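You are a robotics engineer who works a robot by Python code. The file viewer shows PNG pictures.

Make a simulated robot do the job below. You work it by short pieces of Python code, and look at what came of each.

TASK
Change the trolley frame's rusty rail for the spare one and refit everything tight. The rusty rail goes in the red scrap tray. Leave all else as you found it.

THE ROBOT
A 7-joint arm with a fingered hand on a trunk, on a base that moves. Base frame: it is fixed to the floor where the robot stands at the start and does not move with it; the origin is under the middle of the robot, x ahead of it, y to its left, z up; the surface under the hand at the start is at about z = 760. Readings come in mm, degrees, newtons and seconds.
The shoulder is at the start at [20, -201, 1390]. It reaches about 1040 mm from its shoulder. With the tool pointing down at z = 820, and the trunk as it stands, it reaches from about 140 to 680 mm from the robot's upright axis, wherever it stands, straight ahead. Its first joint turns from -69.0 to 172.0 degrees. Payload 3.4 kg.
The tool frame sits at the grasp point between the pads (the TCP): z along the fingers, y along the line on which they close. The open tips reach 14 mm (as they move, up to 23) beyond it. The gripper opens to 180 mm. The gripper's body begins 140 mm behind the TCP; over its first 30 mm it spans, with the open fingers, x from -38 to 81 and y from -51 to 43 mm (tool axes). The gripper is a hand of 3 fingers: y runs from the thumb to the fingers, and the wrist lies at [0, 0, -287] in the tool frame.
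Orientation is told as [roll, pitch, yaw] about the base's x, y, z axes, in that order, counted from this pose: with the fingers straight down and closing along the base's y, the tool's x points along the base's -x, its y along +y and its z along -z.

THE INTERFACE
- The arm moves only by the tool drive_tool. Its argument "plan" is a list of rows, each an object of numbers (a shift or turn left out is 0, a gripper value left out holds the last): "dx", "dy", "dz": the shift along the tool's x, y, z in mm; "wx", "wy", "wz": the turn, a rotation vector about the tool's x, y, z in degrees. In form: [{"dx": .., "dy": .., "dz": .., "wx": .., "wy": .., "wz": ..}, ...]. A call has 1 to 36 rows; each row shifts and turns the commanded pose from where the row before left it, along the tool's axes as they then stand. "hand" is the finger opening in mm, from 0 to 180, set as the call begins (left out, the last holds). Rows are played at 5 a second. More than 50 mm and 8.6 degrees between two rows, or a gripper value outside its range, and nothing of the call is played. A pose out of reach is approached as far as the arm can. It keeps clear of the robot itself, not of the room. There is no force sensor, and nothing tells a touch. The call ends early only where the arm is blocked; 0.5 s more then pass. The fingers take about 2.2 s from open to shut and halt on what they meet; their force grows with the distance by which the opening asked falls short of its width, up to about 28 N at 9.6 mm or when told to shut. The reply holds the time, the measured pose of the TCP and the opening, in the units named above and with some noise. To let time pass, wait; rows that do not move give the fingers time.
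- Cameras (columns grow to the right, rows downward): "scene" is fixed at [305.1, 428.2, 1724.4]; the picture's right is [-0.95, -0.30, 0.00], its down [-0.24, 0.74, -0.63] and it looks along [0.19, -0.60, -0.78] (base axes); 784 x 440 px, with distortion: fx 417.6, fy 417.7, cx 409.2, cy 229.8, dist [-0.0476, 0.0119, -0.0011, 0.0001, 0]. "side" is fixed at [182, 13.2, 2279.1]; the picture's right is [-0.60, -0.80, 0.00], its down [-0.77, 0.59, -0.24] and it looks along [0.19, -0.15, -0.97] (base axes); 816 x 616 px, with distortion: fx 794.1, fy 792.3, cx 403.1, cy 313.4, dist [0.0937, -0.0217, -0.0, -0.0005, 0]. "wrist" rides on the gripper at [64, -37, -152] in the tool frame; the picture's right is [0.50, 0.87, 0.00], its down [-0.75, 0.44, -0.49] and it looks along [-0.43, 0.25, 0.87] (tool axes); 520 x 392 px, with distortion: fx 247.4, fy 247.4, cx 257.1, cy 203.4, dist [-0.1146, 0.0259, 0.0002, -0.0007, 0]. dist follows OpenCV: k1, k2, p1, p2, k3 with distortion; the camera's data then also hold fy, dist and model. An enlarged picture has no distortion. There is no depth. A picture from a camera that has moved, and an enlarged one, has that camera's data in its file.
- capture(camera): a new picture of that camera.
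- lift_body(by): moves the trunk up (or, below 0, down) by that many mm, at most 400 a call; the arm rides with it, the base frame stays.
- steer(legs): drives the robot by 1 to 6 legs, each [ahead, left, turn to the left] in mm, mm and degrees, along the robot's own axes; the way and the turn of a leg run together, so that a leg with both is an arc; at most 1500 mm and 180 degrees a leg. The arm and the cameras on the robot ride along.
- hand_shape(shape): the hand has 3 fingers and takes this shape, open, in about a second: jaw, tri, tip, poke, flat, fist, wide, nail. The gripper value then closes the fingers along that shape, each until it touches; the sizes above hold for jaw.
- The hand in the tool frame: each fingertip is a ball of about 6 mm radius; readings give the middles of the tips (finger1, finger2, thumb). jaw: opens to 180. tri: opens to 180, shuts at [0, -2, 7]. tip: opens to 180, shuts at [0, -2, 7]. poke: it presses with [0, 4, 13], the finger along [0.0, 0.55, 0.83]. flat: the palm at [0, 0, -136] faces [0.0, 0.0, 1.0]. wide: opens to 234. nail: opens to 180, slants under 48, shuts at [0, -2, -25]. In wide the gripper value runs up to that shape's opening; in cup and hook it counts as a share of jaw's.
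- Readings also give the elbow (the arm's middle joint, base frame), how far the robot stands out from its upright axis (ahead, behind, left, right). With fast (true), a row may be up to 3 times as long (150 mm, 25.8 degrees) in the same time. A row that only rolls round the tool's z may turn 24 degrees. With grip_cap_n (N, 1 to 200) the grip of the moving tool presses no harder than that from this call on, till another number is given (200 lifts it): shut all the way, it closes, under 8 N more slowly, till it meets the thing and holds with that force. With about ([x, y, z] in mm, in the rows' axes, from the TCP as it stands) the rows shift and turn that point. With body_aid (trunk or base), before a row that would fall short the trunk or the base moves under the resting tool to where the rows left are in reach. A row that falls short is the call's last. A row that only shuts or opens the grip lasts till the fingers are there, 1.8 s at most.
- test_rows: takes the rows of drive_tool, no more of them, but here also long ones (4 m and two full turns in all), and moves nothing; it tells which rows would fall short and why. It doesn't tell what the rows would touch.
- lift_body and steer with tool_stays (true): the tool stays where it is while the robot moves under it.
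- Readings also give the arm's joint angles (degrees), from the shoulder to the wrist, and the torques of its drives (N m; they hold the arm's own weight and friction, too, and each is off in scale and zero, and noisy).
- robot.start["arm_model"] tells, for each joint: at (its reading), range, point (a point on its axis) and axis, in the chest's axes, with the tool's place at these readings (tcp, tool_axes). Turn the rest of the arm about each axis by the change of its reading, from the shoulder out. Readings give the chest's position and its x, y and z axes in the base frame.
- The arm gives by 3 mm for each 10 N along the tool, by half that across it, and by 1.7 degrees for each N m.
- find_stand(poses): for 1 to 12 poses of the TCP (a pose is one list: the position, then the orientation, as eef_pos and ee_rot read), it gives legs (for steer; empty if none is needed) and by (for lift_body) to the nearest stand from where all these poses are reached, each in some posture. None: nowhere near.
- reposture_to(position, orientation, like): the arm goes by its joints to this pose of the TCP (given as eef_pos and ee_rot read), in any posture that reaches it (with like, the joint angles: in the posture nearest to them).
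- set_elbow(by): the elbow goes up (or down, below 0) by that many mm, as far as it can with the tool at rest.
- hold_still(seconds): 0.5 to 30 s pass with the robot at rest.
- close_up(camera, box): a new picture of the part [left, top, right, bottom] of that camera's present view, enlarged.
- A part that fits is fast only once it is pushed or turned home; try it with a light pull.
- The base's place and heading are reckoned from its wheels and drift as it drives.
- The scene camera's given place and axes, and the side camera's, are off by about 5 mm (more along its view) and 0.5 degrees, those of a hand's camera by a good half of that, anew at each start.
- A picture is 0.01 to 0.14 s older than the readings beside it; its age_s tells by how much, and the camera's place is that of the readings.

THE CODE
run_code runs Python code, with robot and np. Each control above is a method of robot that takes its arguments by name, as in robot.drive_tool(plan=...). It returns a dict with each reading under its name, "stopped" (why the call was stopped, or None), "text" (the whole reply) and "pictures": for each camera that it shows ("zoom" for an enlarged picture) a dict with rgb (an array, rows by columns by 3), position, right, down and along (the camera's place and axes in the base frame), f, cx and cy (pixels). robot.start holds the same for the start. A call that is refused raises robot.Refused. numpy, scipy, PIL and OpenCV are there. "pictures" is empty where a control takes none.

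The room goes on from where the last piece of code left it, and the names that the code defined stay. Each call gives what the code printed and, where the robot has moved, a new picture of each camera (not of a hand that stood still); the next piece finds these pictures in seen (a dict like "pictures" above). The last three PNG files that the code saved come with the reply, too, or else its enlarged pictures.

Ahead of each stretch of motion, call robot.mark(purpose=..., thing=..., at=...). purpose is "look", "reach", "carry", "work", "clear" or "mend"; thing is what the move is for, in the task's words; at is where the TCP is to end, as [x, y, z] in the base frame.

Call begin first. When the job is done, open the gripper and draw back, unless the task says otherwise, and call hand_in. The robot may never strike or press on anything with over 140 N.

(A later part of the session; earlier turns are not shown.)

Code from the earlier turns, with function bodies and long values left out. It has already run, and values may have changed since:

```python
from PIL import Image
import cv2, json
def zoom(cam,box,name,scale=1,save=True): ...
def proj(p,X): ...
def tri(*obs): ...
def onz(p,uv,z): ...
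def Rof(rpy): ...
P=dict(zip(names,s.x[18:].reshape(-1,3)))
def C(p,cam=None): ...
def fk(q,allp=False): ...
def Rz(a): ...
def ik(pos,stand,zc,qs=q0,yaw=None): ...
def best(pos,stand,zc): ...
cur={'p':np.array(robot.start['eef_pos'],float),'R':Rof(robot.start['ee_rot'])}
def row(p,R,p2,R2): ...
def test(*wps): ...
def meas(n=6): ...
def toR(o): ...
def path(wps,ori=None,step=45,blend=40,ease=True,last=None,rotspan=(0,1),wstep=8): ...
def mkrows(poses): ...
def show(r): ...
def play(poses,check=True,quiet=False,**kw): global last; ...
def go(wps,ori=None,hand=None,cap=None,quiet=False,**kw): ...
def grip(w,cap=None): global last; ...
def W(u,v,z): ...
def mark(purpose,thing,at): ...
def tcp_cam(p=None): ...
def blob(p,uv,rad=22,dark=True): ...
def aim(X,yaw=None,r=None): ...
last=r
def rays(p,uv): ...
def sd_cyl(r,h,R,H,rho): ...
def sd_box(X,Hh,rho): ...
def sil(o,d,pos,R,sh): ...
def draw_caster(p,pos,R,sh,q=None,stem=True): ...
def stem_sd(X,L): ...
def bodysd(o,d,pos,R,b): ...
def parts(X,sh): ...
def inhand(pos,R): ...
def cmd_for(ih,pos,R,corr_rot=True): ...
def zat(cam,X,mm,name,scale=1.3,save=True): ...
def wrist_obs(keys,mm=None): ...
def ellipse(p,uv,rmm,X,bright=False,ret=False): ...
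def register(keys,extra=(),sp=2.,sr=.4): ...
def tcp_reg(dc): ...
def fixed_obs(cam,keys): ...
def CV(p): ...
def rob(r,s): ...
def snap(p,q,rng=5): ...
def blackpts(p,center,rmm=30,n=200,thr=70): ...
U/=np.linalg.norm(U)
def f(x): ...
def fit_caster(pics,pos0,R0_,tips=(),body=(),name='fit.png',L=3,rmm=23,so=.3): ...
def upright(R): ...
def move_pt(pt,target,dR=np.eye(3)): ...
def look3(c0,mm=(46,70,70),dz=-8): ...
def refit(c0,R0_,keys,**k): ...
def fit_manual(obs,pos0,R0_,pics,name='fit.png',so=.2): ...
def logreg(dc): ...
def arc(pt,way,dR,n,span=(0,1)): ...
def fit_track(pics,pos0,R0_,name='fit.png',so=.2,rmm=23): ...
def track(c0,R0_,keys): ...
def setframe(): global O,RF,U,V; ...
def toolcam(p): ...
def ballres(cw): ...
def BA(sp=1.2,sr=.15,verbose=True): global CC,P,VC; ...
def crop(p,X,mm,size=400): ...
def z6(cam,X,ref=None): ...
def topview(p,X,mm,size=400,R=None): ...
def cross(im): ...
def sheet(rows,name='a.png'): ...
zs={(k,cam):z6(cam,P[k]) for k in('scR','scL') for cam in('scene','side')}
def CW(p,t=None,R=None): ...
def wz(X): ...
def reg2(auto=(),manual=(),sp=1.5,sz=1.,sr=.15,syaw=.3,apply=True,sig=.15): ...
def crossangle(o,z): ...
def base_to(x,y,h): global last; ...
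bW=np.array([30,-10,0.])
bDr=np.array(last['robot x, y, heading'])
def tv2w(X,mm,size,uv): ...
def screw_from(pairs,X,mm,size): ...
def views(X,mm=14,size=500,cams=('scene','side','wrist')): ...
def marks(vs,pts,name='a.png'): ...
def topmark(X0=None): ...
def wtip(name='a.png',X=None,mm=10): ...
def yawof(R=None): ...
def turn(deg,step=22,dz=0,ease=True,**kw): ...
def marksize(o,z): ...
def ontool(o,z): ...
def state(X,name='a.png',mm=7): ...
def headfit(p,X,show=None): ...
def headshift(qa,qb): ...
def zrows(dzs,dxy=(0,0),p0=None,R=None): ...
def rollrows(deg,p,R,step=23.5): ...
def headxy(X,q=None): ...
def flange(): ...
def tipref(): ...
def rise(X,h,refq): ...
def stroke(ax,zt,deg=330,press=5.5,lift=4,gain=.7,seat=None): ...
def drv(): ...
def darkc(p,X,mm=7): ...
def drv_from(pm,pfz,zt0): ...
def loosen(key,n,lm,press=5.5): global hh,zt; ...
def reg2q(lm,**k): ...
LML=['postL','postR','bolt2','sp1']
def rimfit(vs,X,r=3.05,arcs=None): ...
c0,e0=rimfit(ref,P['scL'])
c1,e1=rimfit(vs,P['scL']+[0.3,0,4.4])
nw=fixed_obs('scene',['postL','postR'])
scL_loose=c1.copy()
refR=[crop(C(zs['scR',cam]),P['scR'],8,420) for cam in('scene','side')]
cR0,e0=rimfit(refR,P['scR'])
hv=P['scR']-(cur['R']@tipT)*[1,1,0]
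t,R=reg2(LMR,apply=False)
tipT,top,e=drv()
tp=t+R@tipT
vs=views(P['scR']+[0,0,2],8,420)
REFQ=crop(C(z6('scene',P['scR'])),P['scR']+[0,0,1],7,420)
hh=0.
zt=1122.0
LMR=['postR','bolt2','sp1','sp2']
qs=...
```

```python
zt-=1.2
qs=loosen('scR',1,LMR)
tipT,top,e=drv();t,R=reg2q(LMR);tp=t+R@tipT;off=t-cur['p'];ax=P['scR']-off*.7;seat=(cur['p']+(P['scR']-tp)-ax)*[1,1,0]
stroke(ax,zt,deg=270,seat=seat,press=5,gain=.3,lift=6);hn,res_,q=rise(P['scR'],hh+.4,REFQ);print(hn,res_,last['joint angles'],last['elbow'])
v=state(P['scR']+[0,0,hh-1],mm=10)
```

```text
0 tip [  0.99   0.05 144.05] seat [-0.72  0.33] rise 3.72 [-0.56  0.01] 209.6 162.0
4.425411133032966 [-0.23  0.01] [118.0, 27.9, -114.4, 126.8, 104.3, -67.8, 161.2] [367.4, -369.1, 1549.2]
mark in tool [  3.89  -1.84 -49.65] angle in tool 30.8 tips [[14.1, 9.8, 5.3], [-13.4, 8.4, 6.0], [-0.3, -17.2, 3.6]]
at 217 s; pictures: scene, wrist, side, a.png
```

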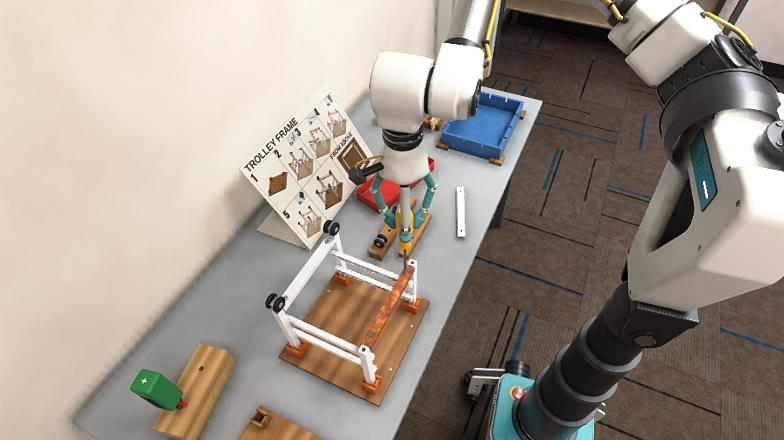

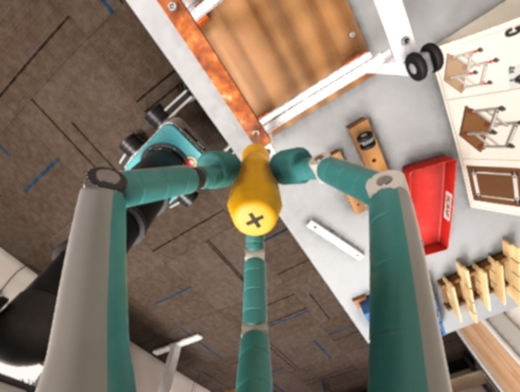

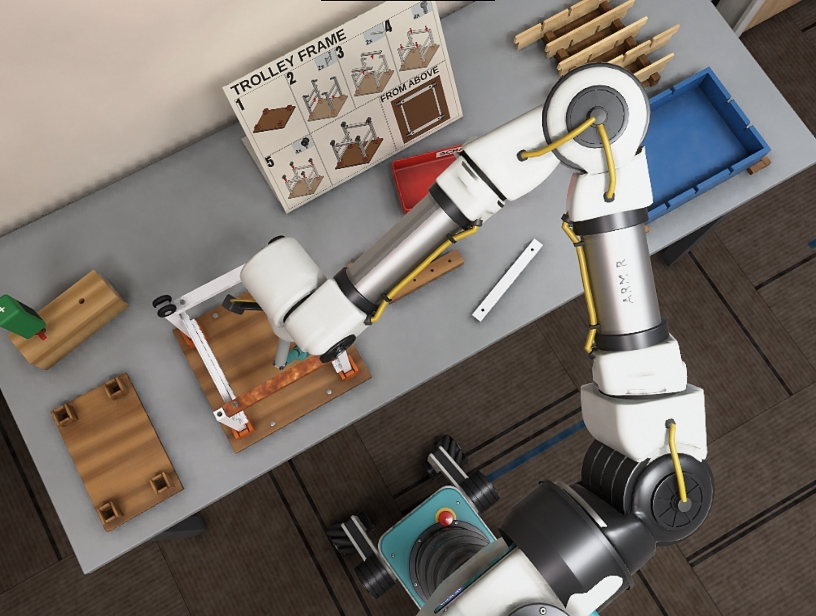

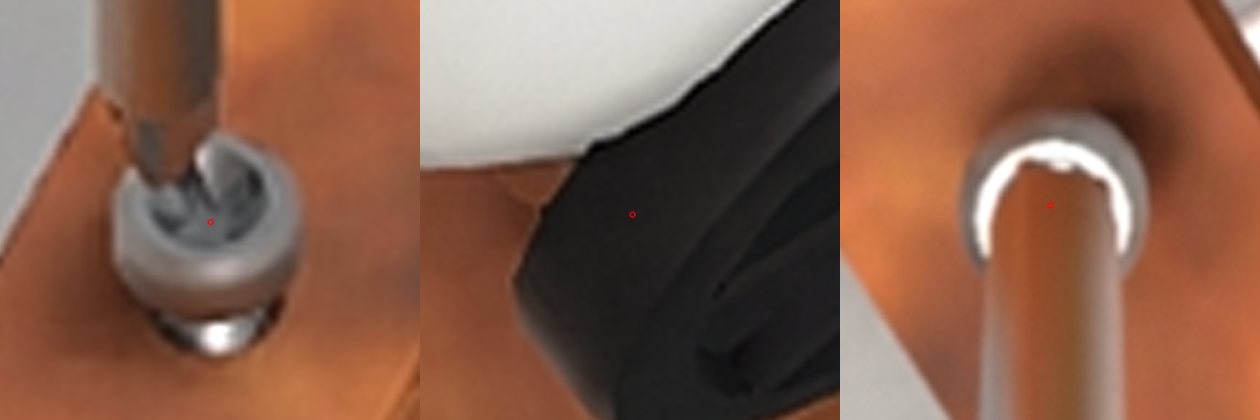

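```python
bWr=np.array(last['robot x, y, heading']);print(bWr)
G=np.array([5.,-5.,0])  # reading minus true, as found at the stand before
hvD=np.array([852,250.6,1185.]);pre=Rz(bWr[2]-bDr[2])@(hvD+G-[bDr[0],bDr[1],0])+[bWr[0],bWr[1],0]-(np.array(last['eef_pos'])-cur['p'])*[1,1,0];print(pre)
mark('carry','the yellow screwdriver back to its stand',[852,250,925])
go([cur['p']+[0,0,45],pre],-145.7-bDr[2]+bWr[2],blend=30,step=42)
base_to(*bDr)
pw=zoom('wrist',[130,10,340,170],'a',2);q=CW(pw)
for k in ['gtop','blkc','blkc2','blkc3','yhole']: print(k,proj(q,P[k]))
```

```text
[23.7 -9.9 -0. ]
[ 716.76 -206.9  1185.  ]
t 220.1 pos [ 718.3 -208.1 1184.7] d [ 1.54 -1.2  -0.3 ] rot [0.1, -0.1, -170.5] w 31.5 stop None
   q [111.2, 27.9, -113.9, 74.8, 111.3, -82.5, 122.2] tq [19.33, -2.32, 8.93, -4.48, -1.21, 0.08, 0.01] chest [34.0, -14.2, 1394.4]
t 222.4 pos [ 856.4  239.3 1185.3] d [ 1.54 -1.2   0.3 ] rot [0.3, 0.2, -145.8] w 31.4 stop None
   q [111.3, 27.9, -113.9, 74.9, 111.2, -82.5, 122.4] tq [19.18, -2.17, 8.8, -4.99, -1.2, -0.04, -0.05] chest [154.8, 126.2, 1394.4]
base [151.2, 127.8, 24.8]
gtop [437.15 295.86]
blkc [733.21 559.32]
blkc2 [601.49 638.08]
blkc3 [495.27 109.54]
yhole [606.94 494.47]
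at 222 s; pictures: scene, wrist, side, a.png
```

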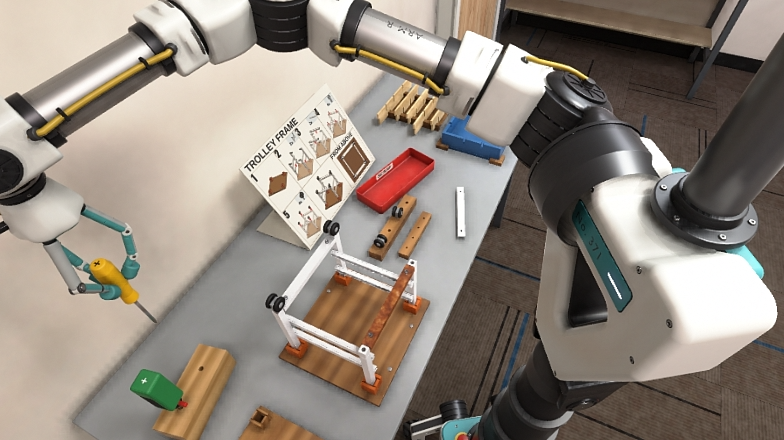

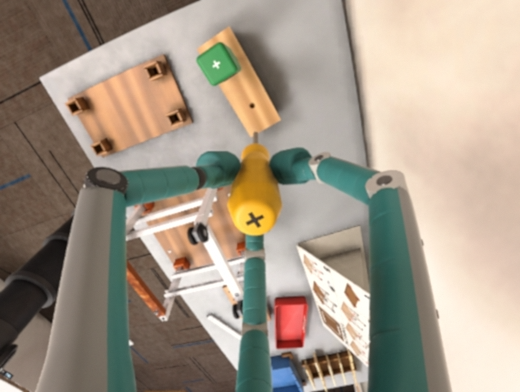

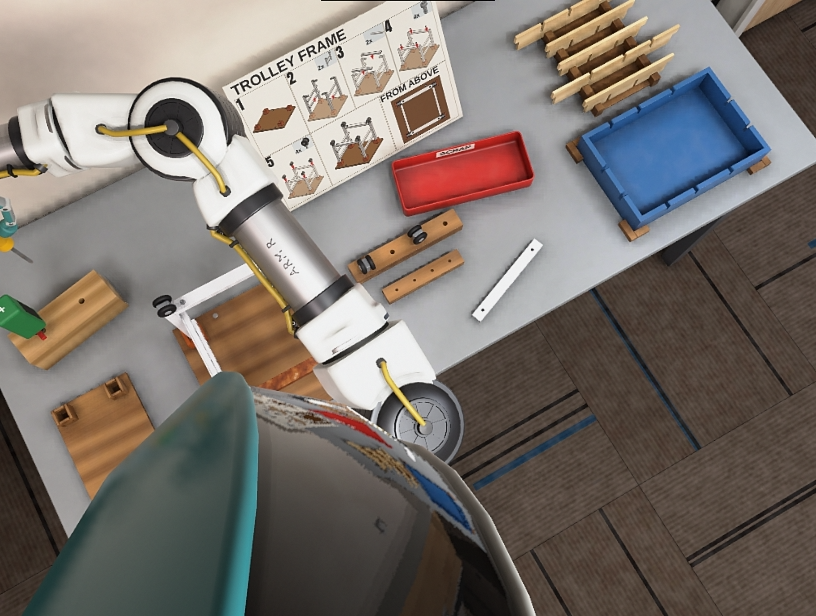

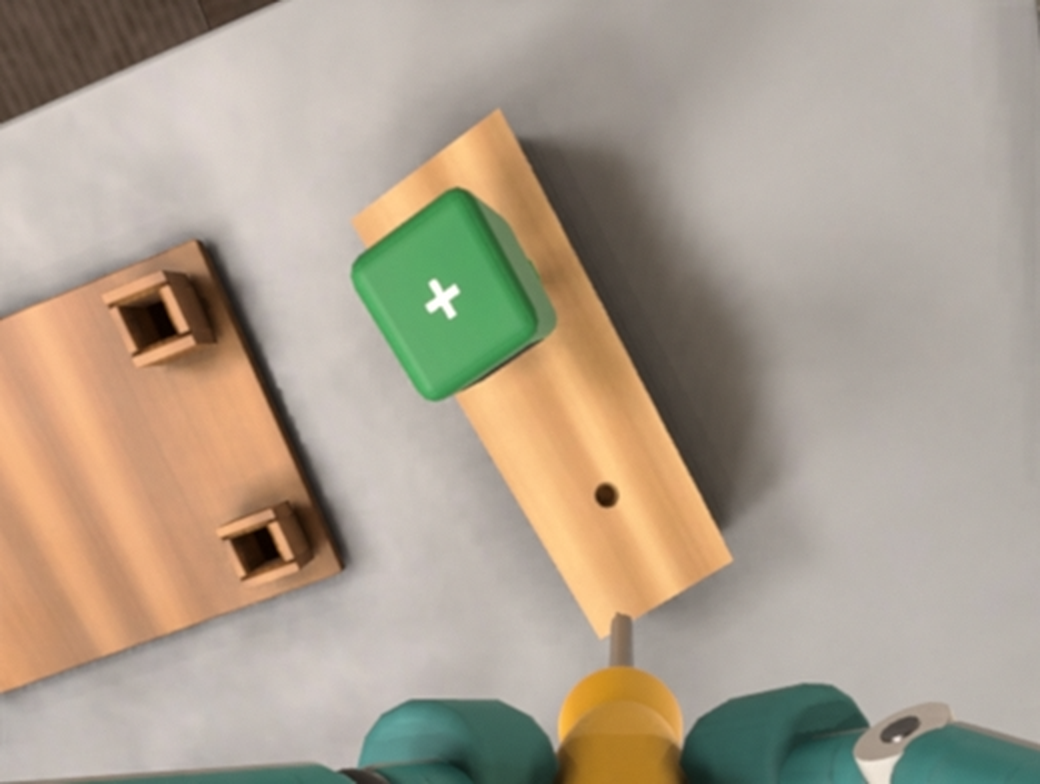

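```python
man=[('gtop',pw,(442.5,298.5)),('blkc',pw,(733,560)),('blkc2',pw,(601,639)),('blkc3',pw,(499,108.5)),('yhole',pw,(606,494.5))]
t,R=reg2(['postL','sp1'],man,sp=6,syaw=.6,sr=.25,sig=.3);tipT,top,e=drv();tipT[2]+=2;tp=t+R@tipT;print(tipT,e,tp-P['yhole'])
d=P['yhole']+[0,0,10]-tp
go([cur['p']+[d[0],d[1],-70],cur['p']+d],-145.2,step=40,blend=30)
tp=P['yhole']+[0,0,10];vs=views(P['yhole']+[0,0,5],14,420);marks(vs,[tp,P['yhole']]);print(last['elbow'])
```

```text
bad postL 1.24
reg [-1.55  1.27 -0.39 -0.16 -0.26  0.5 ] res [ 0.05 -0.11 -0.01 -0.81 -0.04  0.44 -0.19 -0.16 -0.21  0.1   0.53  0.27] -> [ 853.31  241.77 1184.61] [   0.28    0.12 -145.6 ]
[  2.56  -1.49 146.36] 0.03227662851601565 [  3.2   -6.63 205.51]
t 224.2 pos [854.4 245.5 988.3] d [ 4.29 -2.9  -0.8 ] rot [0.3, 0.3, -145.5] w 31.4 stop None
   q [96.7, 25.7, -119.7, 74.0, 103.4, -66.2, 124.3] tq [20.07, -1.0, 8.49, -3.81, -0.86, 0.06, -0.06] chest [156.1, 126.1, 1389.3]
[639.6, -23.7, 1415.7]
at 224 s; pictures: scene, wrist, side, a.png
```

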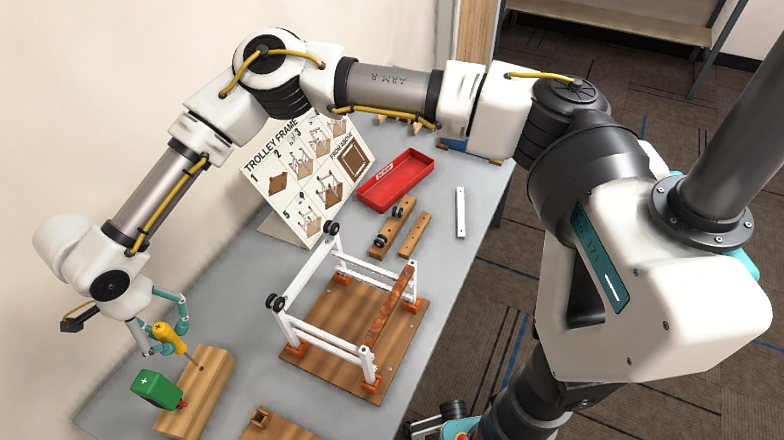

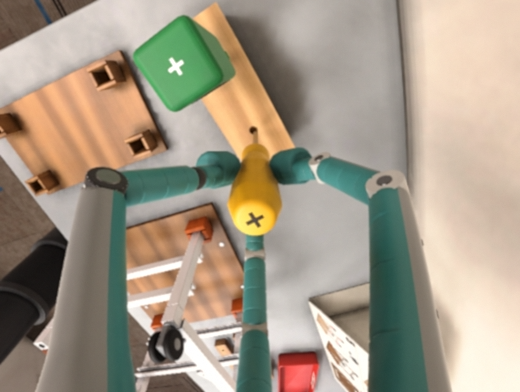

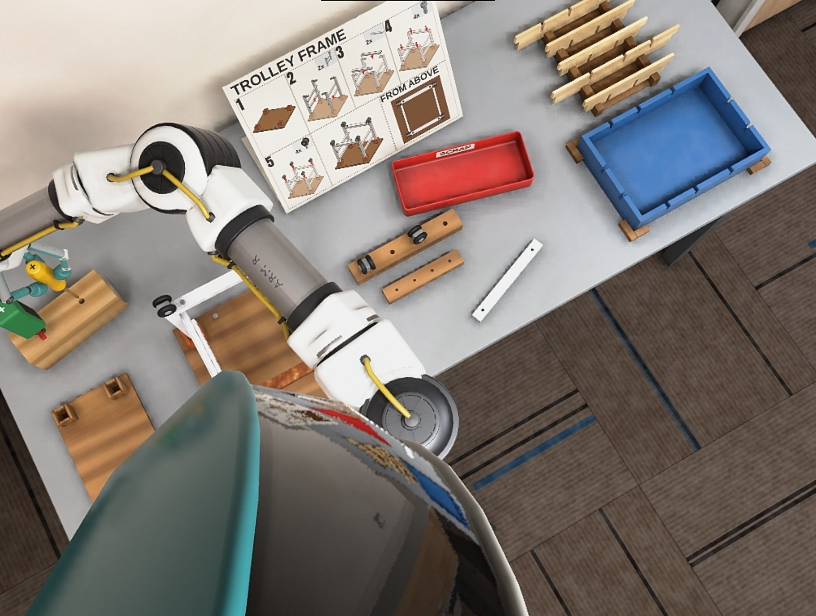

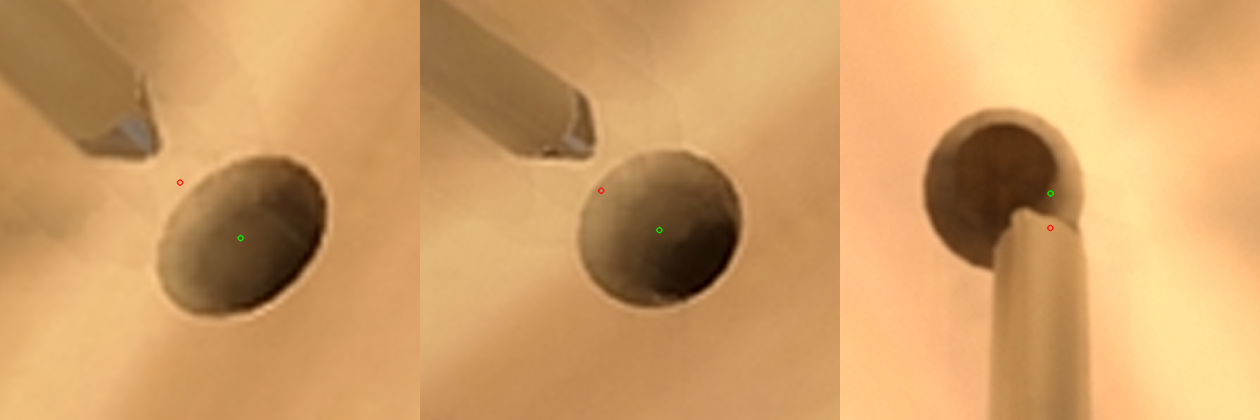

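```python
tp,er=tri((vs[0],(154,152)),(vs[1],(172,153)));print(tp-P['yhole'],er);d=P['yhole']-tp
cur['p']=cur['p']+(tp-(P['yhole']+[0,0,10]));p0=cur['p'].copy()
go([p0+[d[0],d[1],-5],p0+[d[0],d[1],768.5-tp[2]]],step=14,blend=4)
mark('clear','let go of the screwdriver',[852,250,1080])
grip(50)
go([cur['p']+[0,0,165]],step=42)
o=[darkc(C(z6(c_,P['ytop'])),P['ytop'],13) for c_ in('scene','side')];print(tri(o[0][:2],o[1][:2]),P['ytop'],crossangle(o[0],958))
```

```text
[ 2.17 -0.99 11.04] [0.06, 0.06]
t 226.5 pos [852.1 244.3 913.8] d [ 1.99 -4.1  -1.06] rot [0.3, 0.4, -145.5] w 31.4 stop None
   q [89.6, 23.2, -120.8, 69.0, 100.9, -61.0, 123.6] tq [19.53, -0.43, 7.46, -3.03, -1.0, 0.03, 0.02] chest [154.4, 126.4, 1388.9]
t 227.8 pos [851.9 244.3 913.6] d [ 1.79 -4.1  -1.26] rot [0.3, 0.3, -145.5] w 50.0 stop None
   q [89.6, 23.2, -120.8, 69.0, 100.9, -61.0, 123.6] tq [19.81, 0.29, 7.87, -3.22, -0.91, -0.03, -0.03] chest [154.3, 126.4, 1388.9]
   tips [[25.8, 15.0, 6.9], [-26.5, 15.3, 6.6], [0.5, -31.2, 7.0]]
t 229.8 pos [ 851.3  244.6 1078.6] d [ 1.19 -3.8  -1.26] rot [0.2, -0.1, -145.4] w 51.3 stop None
   q [103.8, 27.8, -116.8, 77.4, 106.4, -73.5, 124.7] tq [19.64, -1.84, 9.17, -4.22, -0.86, -0.13, -0.05] chest [155.0, 126.2, 1390.3]
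(array([849.95, 248.68, 958.33]), [0.03, 0.03]) [852.55 248.31 958.04] 3.5281352784713897
at 230 s; pictures: scene, wrist, side, 737_zoom.png, 738_zoom.png
```

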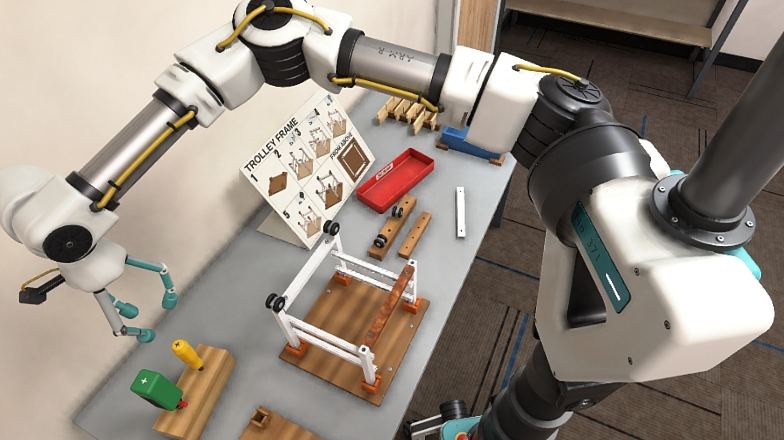

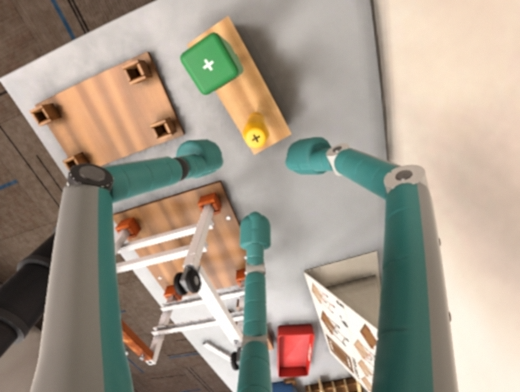

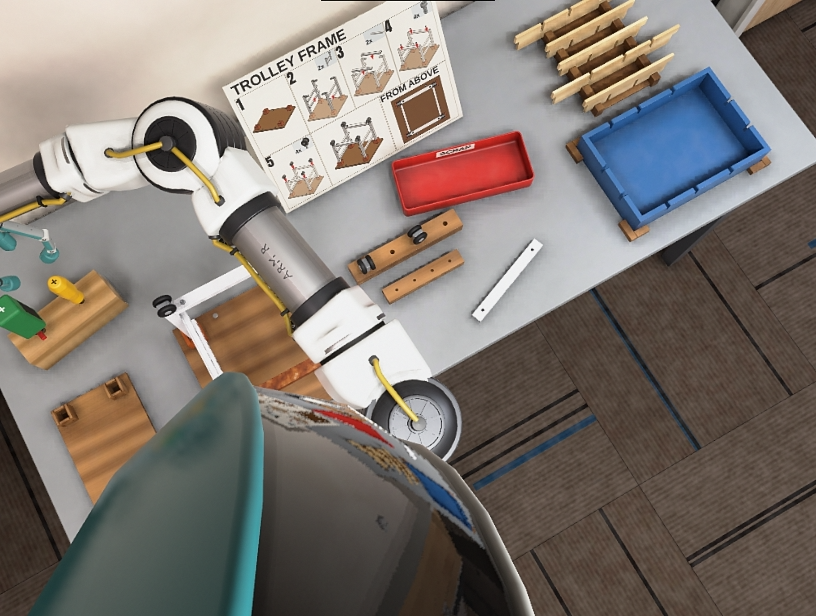

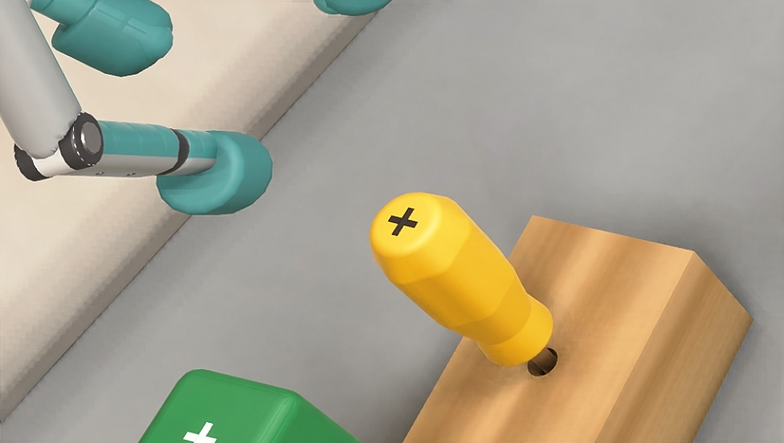

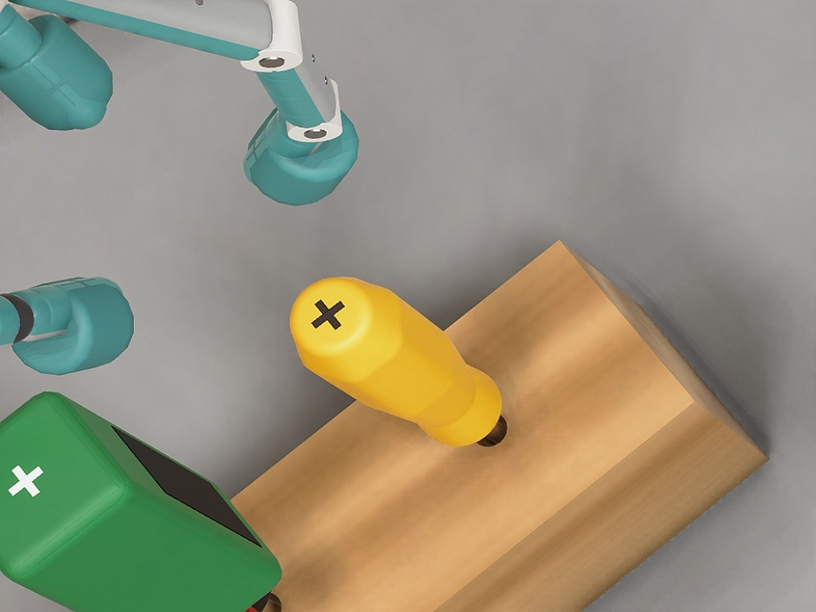

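```python
P['ytop']=tri(o[0][:2],o[1][:2])[0]
def pre_pose(X,bT):
    """where to put the TCP now, so that it is at X once the base stands at bT"""
    b=np.array(last['robot x, y, heading']);off=(np.array(last['eef_pos'])-cur['p'])*[1,1,0]
    return Rz(b[2]-bT[2])@(np.array(X)+[1.5,-1,0]-[bT[0],bT[1],0])+[b[0],b[1],0]-off,b[2]-bT[2]
hov=np.r_[scL_loose[:2],1035];pre,dh=pre_pose(hov,bW)
mark('reach','loose left screw',[scL_loose[0],scL_loose[1],986])
ps=path([[730,262,1080],pre],None,blend=90,step=42);n=len(ps);tot=20+dh-yawof();print(n,tot)
cur_save=dict(cur)
def path_yaw(wps,dyaw,**kw):
    """like path, with a turn about the vertical by dyaw (any size)"""
    st=kw.pop('step',45);sp=kw.pop('rotspan',(0,1))
    while True:
        ps=path(wps,None,step=st,**kw);s=np.cumsum([np.linalg.norm(b[0]-a) for a,b in zip([cur['p']]+[q[0] for q in ps],ps)]);g=np.clip((s/s[-1]-sp[0])/(sp[1]-sp[0]),0,1)
        if np.abs(np.diff(np.r_[0,g])*dyaw).max()<=8.3: return [(q[0],Rz(dyaw*a)@cur['R']) for q,a in zip(ps,g)]
        st*=.95
ps=path_yaw([[730,262,1080],pre],tot,blend=90,step=42);print(len(ps));play(ps,hand=22)
base_to(*bW)
sheet([[crop(C(z6(c_,P['sb2'])),P['sb2'],6,360)['rgb'] for c_ in('scene','side')]+[crop(C(z6('scene',P['sb1'])),P['sb1']+U*28-[0,0,8],20,360)['rgb']]])
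```

```text
12 190.0
26
t 235.4 pos [ 513.5  440.8 1031.8] d [ 2.91 -2.16 -3.2 ] rot [-0.2, 0.0, 44.9] w 21.6 stop None
   q [98.7, 6.4, -108.5, 105.7, 93.6, -71.2, -12.6] tq [15.57, 1.71, 10.21, -1.81, -1.1, -0.05, -0.03] chest [153.2, 127.7, 1386.4]
t 237.7 pos [ 489.3  125.5 1032. ] d [ 2.91 -2.16 -3.  ] rot [-0.2, 0.0, 20.2] w 22.3 stop None
   q [98.6, 6.5, -108.6, 105.8, 93.5, -71.1, -12.6] tq [16.25, 1.78, 10.19, -1.7, -0.91, -0.03, -0.02] chest [32.3, -7.7, 1387.9]
base [28.6, -7.0, 0.0]
at 238 s; pictures: scene, wrist, side, a.png
```

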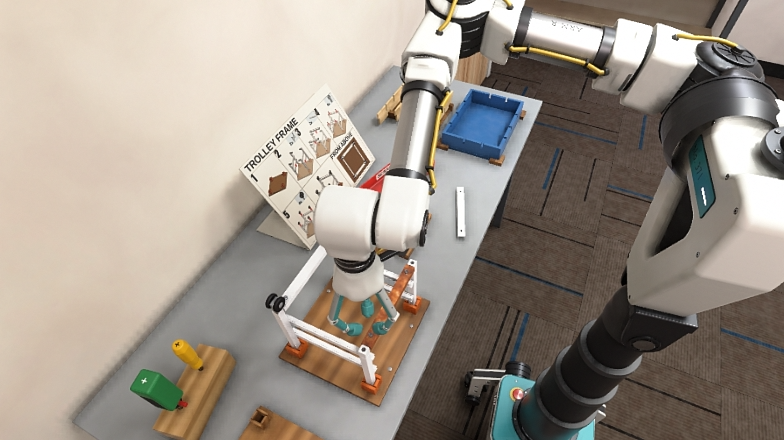

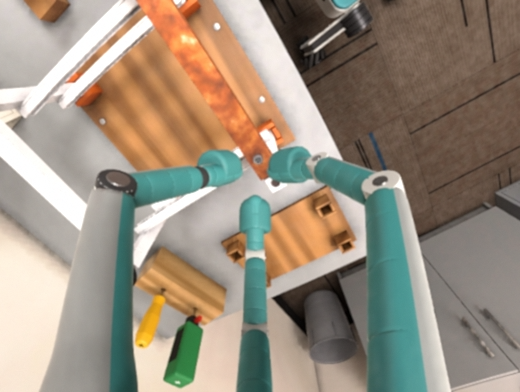

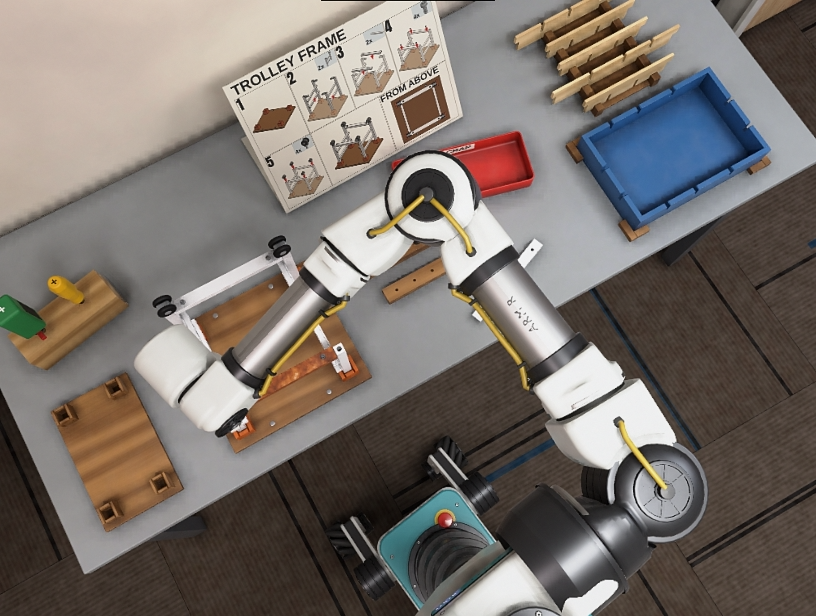

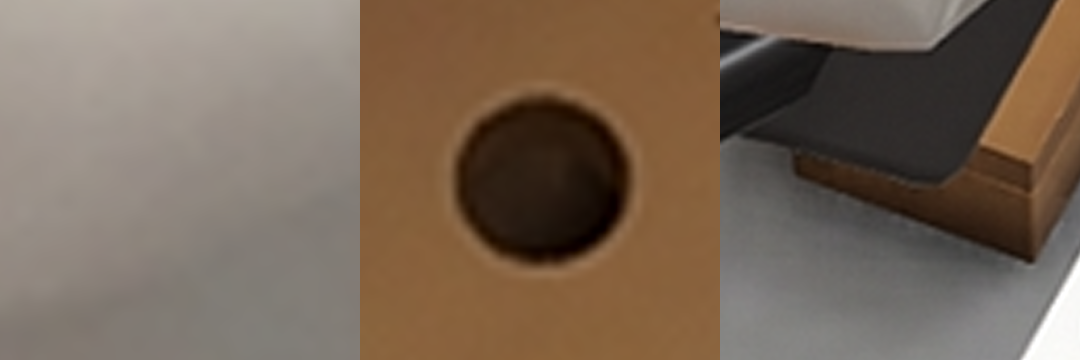

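```python
pw=robot.capture(camera='wrist')['pictures']['wrist']
q=CW(pw);im=pw['rgb'].copy()
for k in ['bolt1','bolt2','bolt3','postL','postR','scL','scR','scFL','scFR','sp1']:
    c=proj(q,P[k]);print(k,c)
    if np.all(np.abs(c)<2000): cv2.circle(im,(int(c[0]),int(c[1])),5,(255,0,0),1);cv2.putText(im,k,(int(c[0])+6,int(c[1])),0,.35,(255,255,0))
Image.fromarray(cv2.resize(im,None,fx=2,fy=2,interpolation=cv2.INTER_CUBIC)).save('w.png')
vs=views(scL_loose,14,500);marks(vs,[scL_loose],'a.png')
ps=robot.capture(camera='scene')['pictures']['scene'];Image.fromarray(cv2.resize(ps['rgb'],None,fx=1.6,fy=1.6,interpolation=cv2.INTER_CUBIC)).save('s.png')
```

```text
bolt1 [212.99  24.43]
bolt2 [ 99.46 118.93]
bolt3 [257.92  97.36]
postL [269.29 178.51]
postR [ 96.55 -78.96]
scL [252.05 153.9 ]
scR [127.09 -31.1 ]
scFL [105.02 246.6 ]
scFR [-21.08 129.98]
sp1 [ -350.4  -1092.87]
at 238 s; pictures: w.png, a.png, s.png
```

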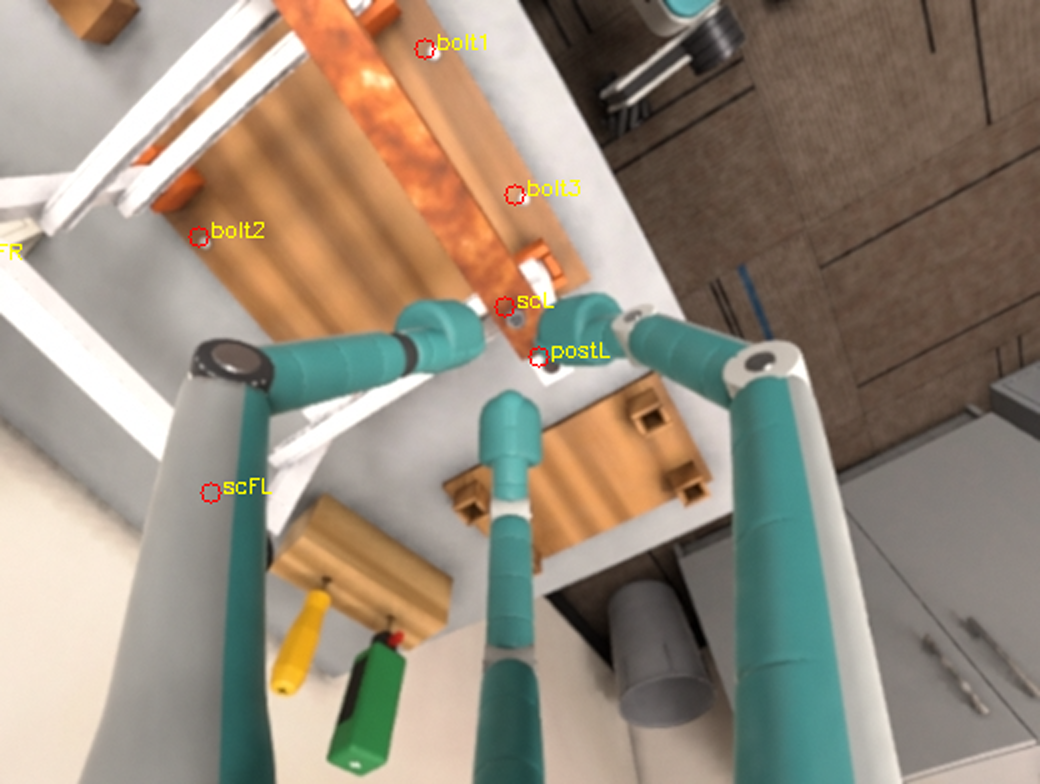

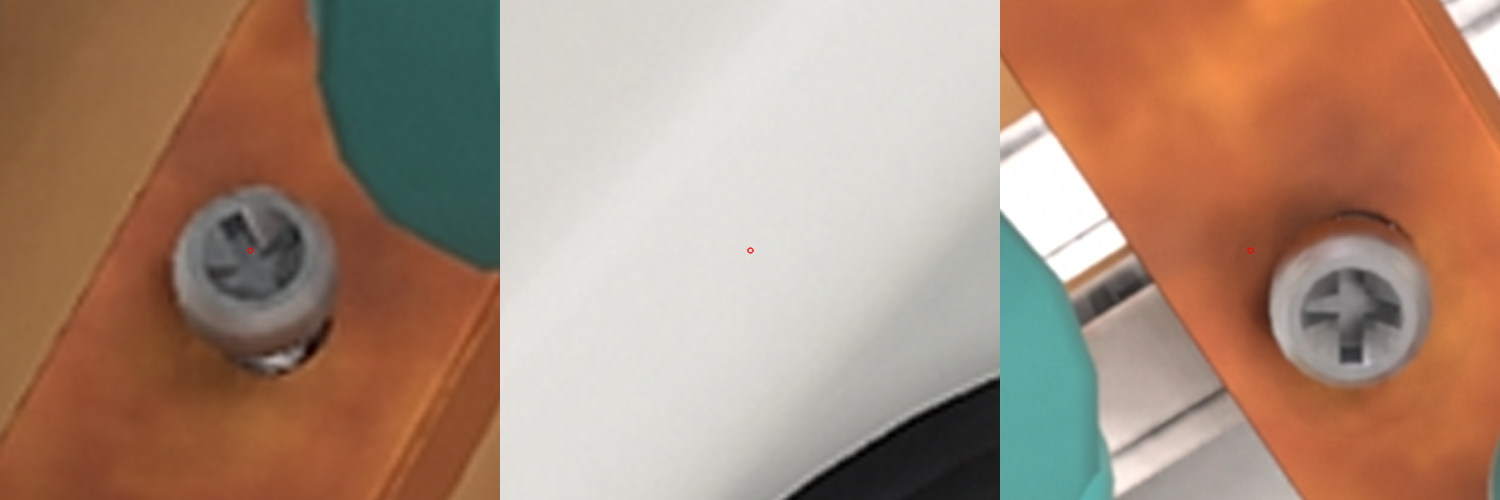

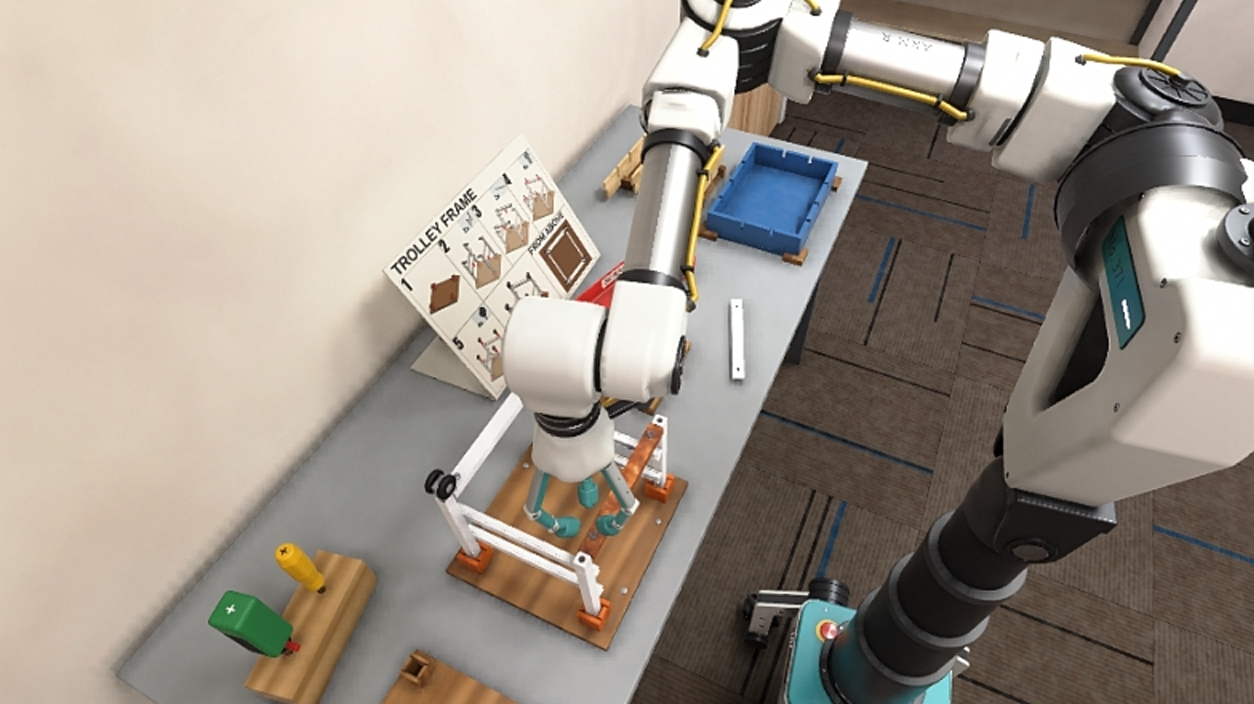

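```python
cur0=dict(p=cur['p'].copy(),R=cur['R'].copy())
# coarse step from the overview picture
man=[('postL',pw,(275.5,183)),('bolt3',pw,(259.5,99)),('bolt2',pw,(101,120.5)),('bolt1',pw,(215,26.5))]
t,R=reg2([],man,sp=6,sz=2,syaw=.8,apply=True,sig=.8)
t,R=reg2(['bolt1','bolt2','bolt3','postL'],sp=3,sz=2,syaw=.6,apply=False)
ims=[]
for k in ['bolt1','bolt2','bolt3','postL']:
    q=crop(CW(wz(P[k]),t,R),P[k],12,300);im=q['rgb'].copy();c=proj(q,P[k]);cv2.circle(im,(int(c[0]),int(c[1])),3,(255,0,0),1);ims.append(im)
sheet([ims])
```

```text
reg [ 0.91 -4.76 -1.54  0.12  0.04  0.02] res [-1.92 -0.88  0.81  0.5  -0.03  0.39  0.33 -0.28] -> [ 487.3   122.9  1033.46] [ 0.13 -0.   20.12]
reg [ 1.45 -1.33 -1.54 -0.03 -0.02 -0.2 ] res [ 0.06 -0.1   0.05  0.02 -0.18  0.1   0.04 -0.01] -> [ 488.75  121.57 1031.92] [-0.03 -0.01 19.91]
at 238 s; pictures: a.png
```

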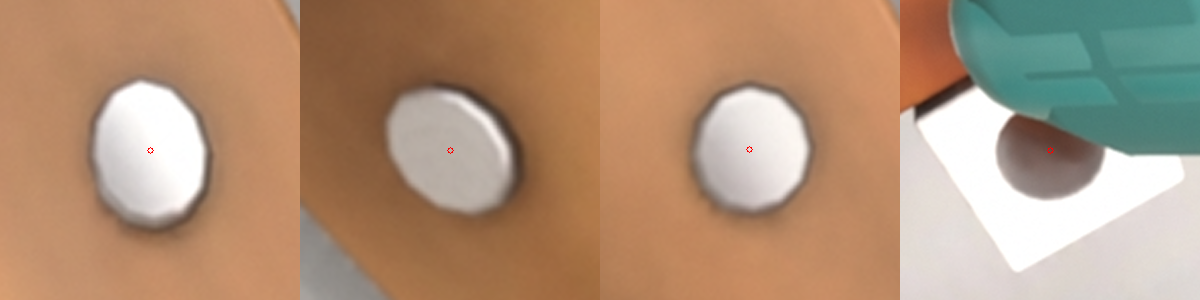

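```python
cur['p']=t.copy();cur['R']=Rof([0,0,19.95])
t,R=reg2(['bolt1','bolt2','bolt3','postL'],sp=2,sz=1.5,syaw=.4,apply=True)
vs=views(scL_loose,9,500,cams=('scene','wrist'))
c,e=rimfit(vs,scL_loose+[0,0,0]);print(c,e)
c,e=rimfit(vs,c);print(c,e)
marks(vs,[c],'a.png')
zoom('wrist',[180,110,340,230],'w2',1)
print(last['fingertips'])
```

```text
reg [-0.11  0.02 -0.19 -0.04 -0.05 -0.04] res [ 0.03 -0.14  0.06  0.01 -0.17  0.17  0.06 -0.02] -> [ 488.64  121.59 1031.74] [-0.05 -0.03 19.91]
[486.32 122.67 981.46] 0.10022119660761031
[486.31 122.67 981.47] 0.09724894265985617
[[15.7, 8.6, 7.4], [-15.3, 8.9, 6.8], [-0.4, -16.5, 7.3]]
at 238 s; pictures: a.png, w2.png
```

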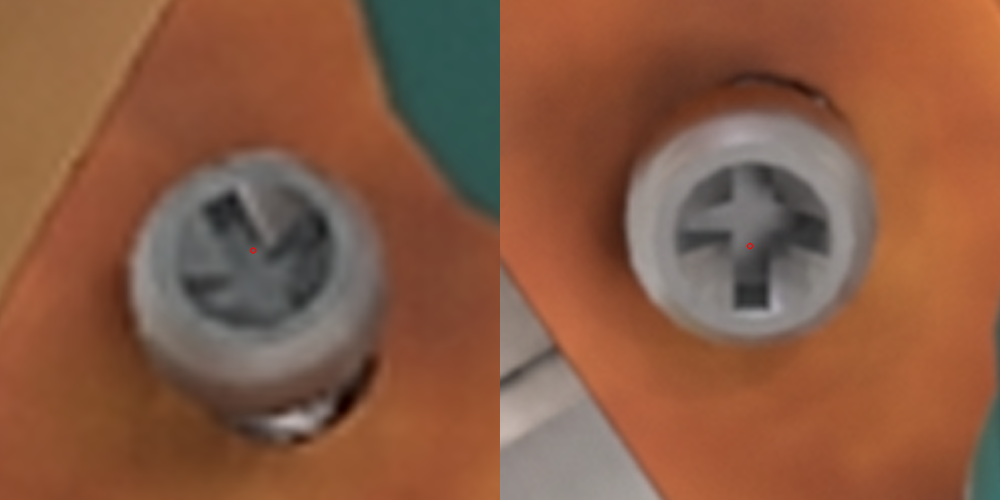

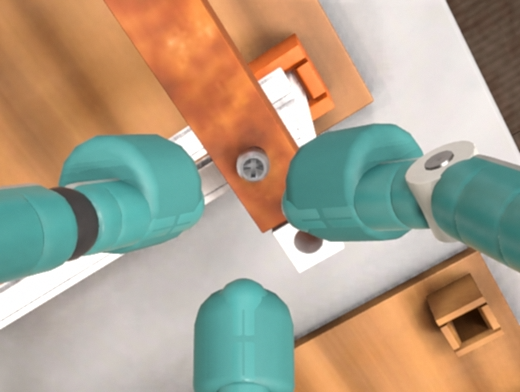

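```python
scL_loose=c.copy()
Rs=Rof([0,0,20])
tgt=np.r_[scL_loose[:2]-0.6*Rs[:2,1],987.1]
mark('reach','left screw of the rusty rail',tgt)
go([np.r_[tgt[:2],1005],tgt+[0,0,2.0]],Rs,hand=18,step=20,blend=15)
print(last['fingertips'])
t,R=reg2(['bolt1','bolt2','bolt3','postL'],apply=False)
vs=views(scL_loose,22,600,cams=('scene','wrist'));marks(vs,[scL_loose],'a.png')
```

```text
t 238.8 pos [486.9 126.1 990. ] d [0.38 4.   0.9 ] rot [-0.2, 0.1, 20.2] w 18.8 stop None
   q [94.8, 5.6, -111.3, 104.6, 89.3, -69.0, -11.7] tq [15.49, 0.46, 9.52, -1.77, -1.07, 0.02, 0.04] chest [32.2, -7.2, 1387.9]
[[13.3, 7.4, 5.9], [-12.9, 6.8, 7.5], [0.8, -15.2, 7.0]]
reg [-0.56  0.42  0.87 -0.06  0.04 -0.08] res [ 0.03 -0.09  0.02  0.02 -0.08  0.08  0.02  0.01] -> [485.96 122.52 989.97] [-0.04  0.06 19.92]
at 239 s; pictures: scene, wrist, side, a.png
```

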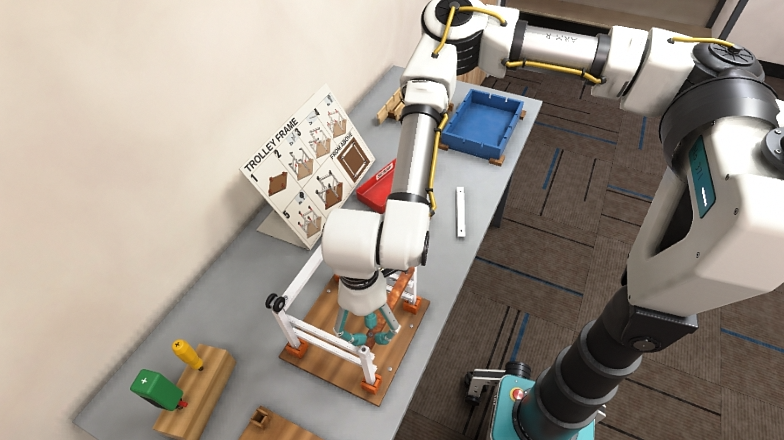

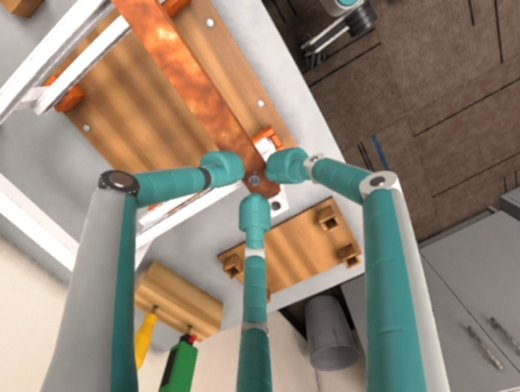

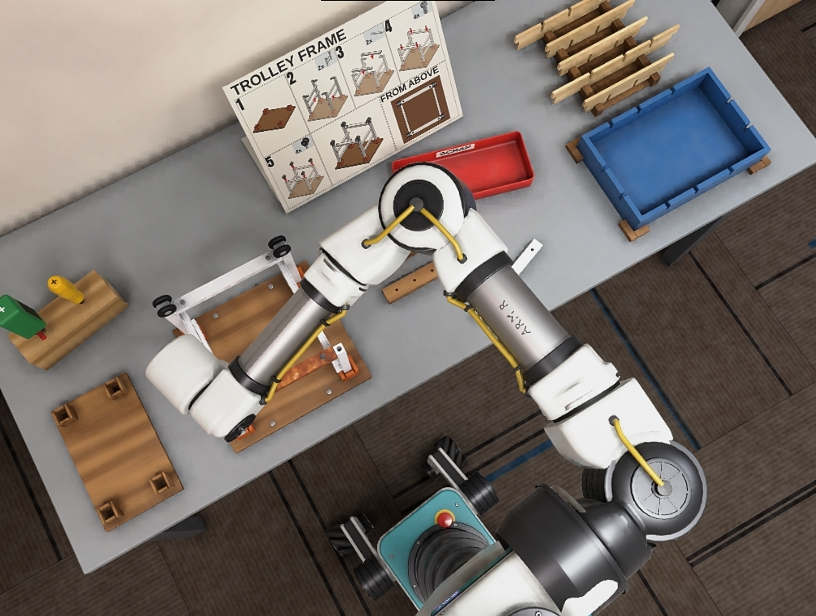

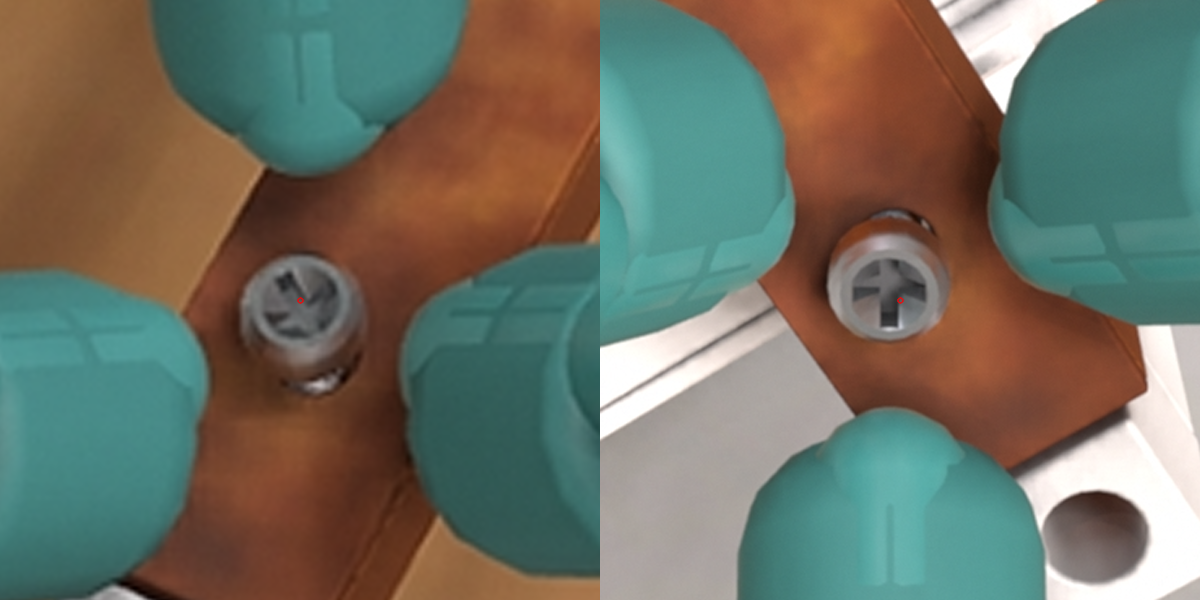

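```python
cur['p']=t.copy()
go([tgt+[0,0,.1]],Rs,step=5)
grip(5.0,cap=8)
t,R=reg2(['bolt1','bolt2','bolt3','postL'],apply=False)
vs=views(scL_loose,16,600,cams=('scene','wrist'));marks(vs,[scL_loose],'a.png')
```

```text
t 239.5 pos [487.4 127.4 986.7] d [ 0.88  5.3  -0.5 ] rot [-0.2, 0.1, 20.2] w 18.8 stop None
   q [94.6, 5.6, -111.5, 104.4, 89.0, -68.8, -11.8] tq [15.6, 0.76, 9.59, -1.17, -1.07, -0.02, 0.01] chest [31.8, -7.0, 1387.8]
t 241.1 pos [487.4 127.5 990.8] d [0.88 5.4  3.6 ] rot [-0.2, -0.1, 20.2] w 7.9 stop None
   q [94.7, 5.6, -111.3, 104.4, 89.2, -68.9, -11.8] tq [13.77, 0.47, 7.5, -1.5, -0.48, -0.19, -0.05] chest [31.3, -8.1, 1388.4]
   tips [[5.0, 3.0, 5.2], [-4.2, 2.0, 5.1], [0.5, -5.0, 5.0]]
reg [ 0.6   1.17  2.26 -0.01 -0.08 -0.09] res [ 0.06 -0.13 -0.01  0.06 -0.04  0.13 -0.02 -0.02] -> [487.12 123.28 989.46] [-0.04 -0.07 19.91]
at 241 s; pictures: scene, wrist, side, a.png
```

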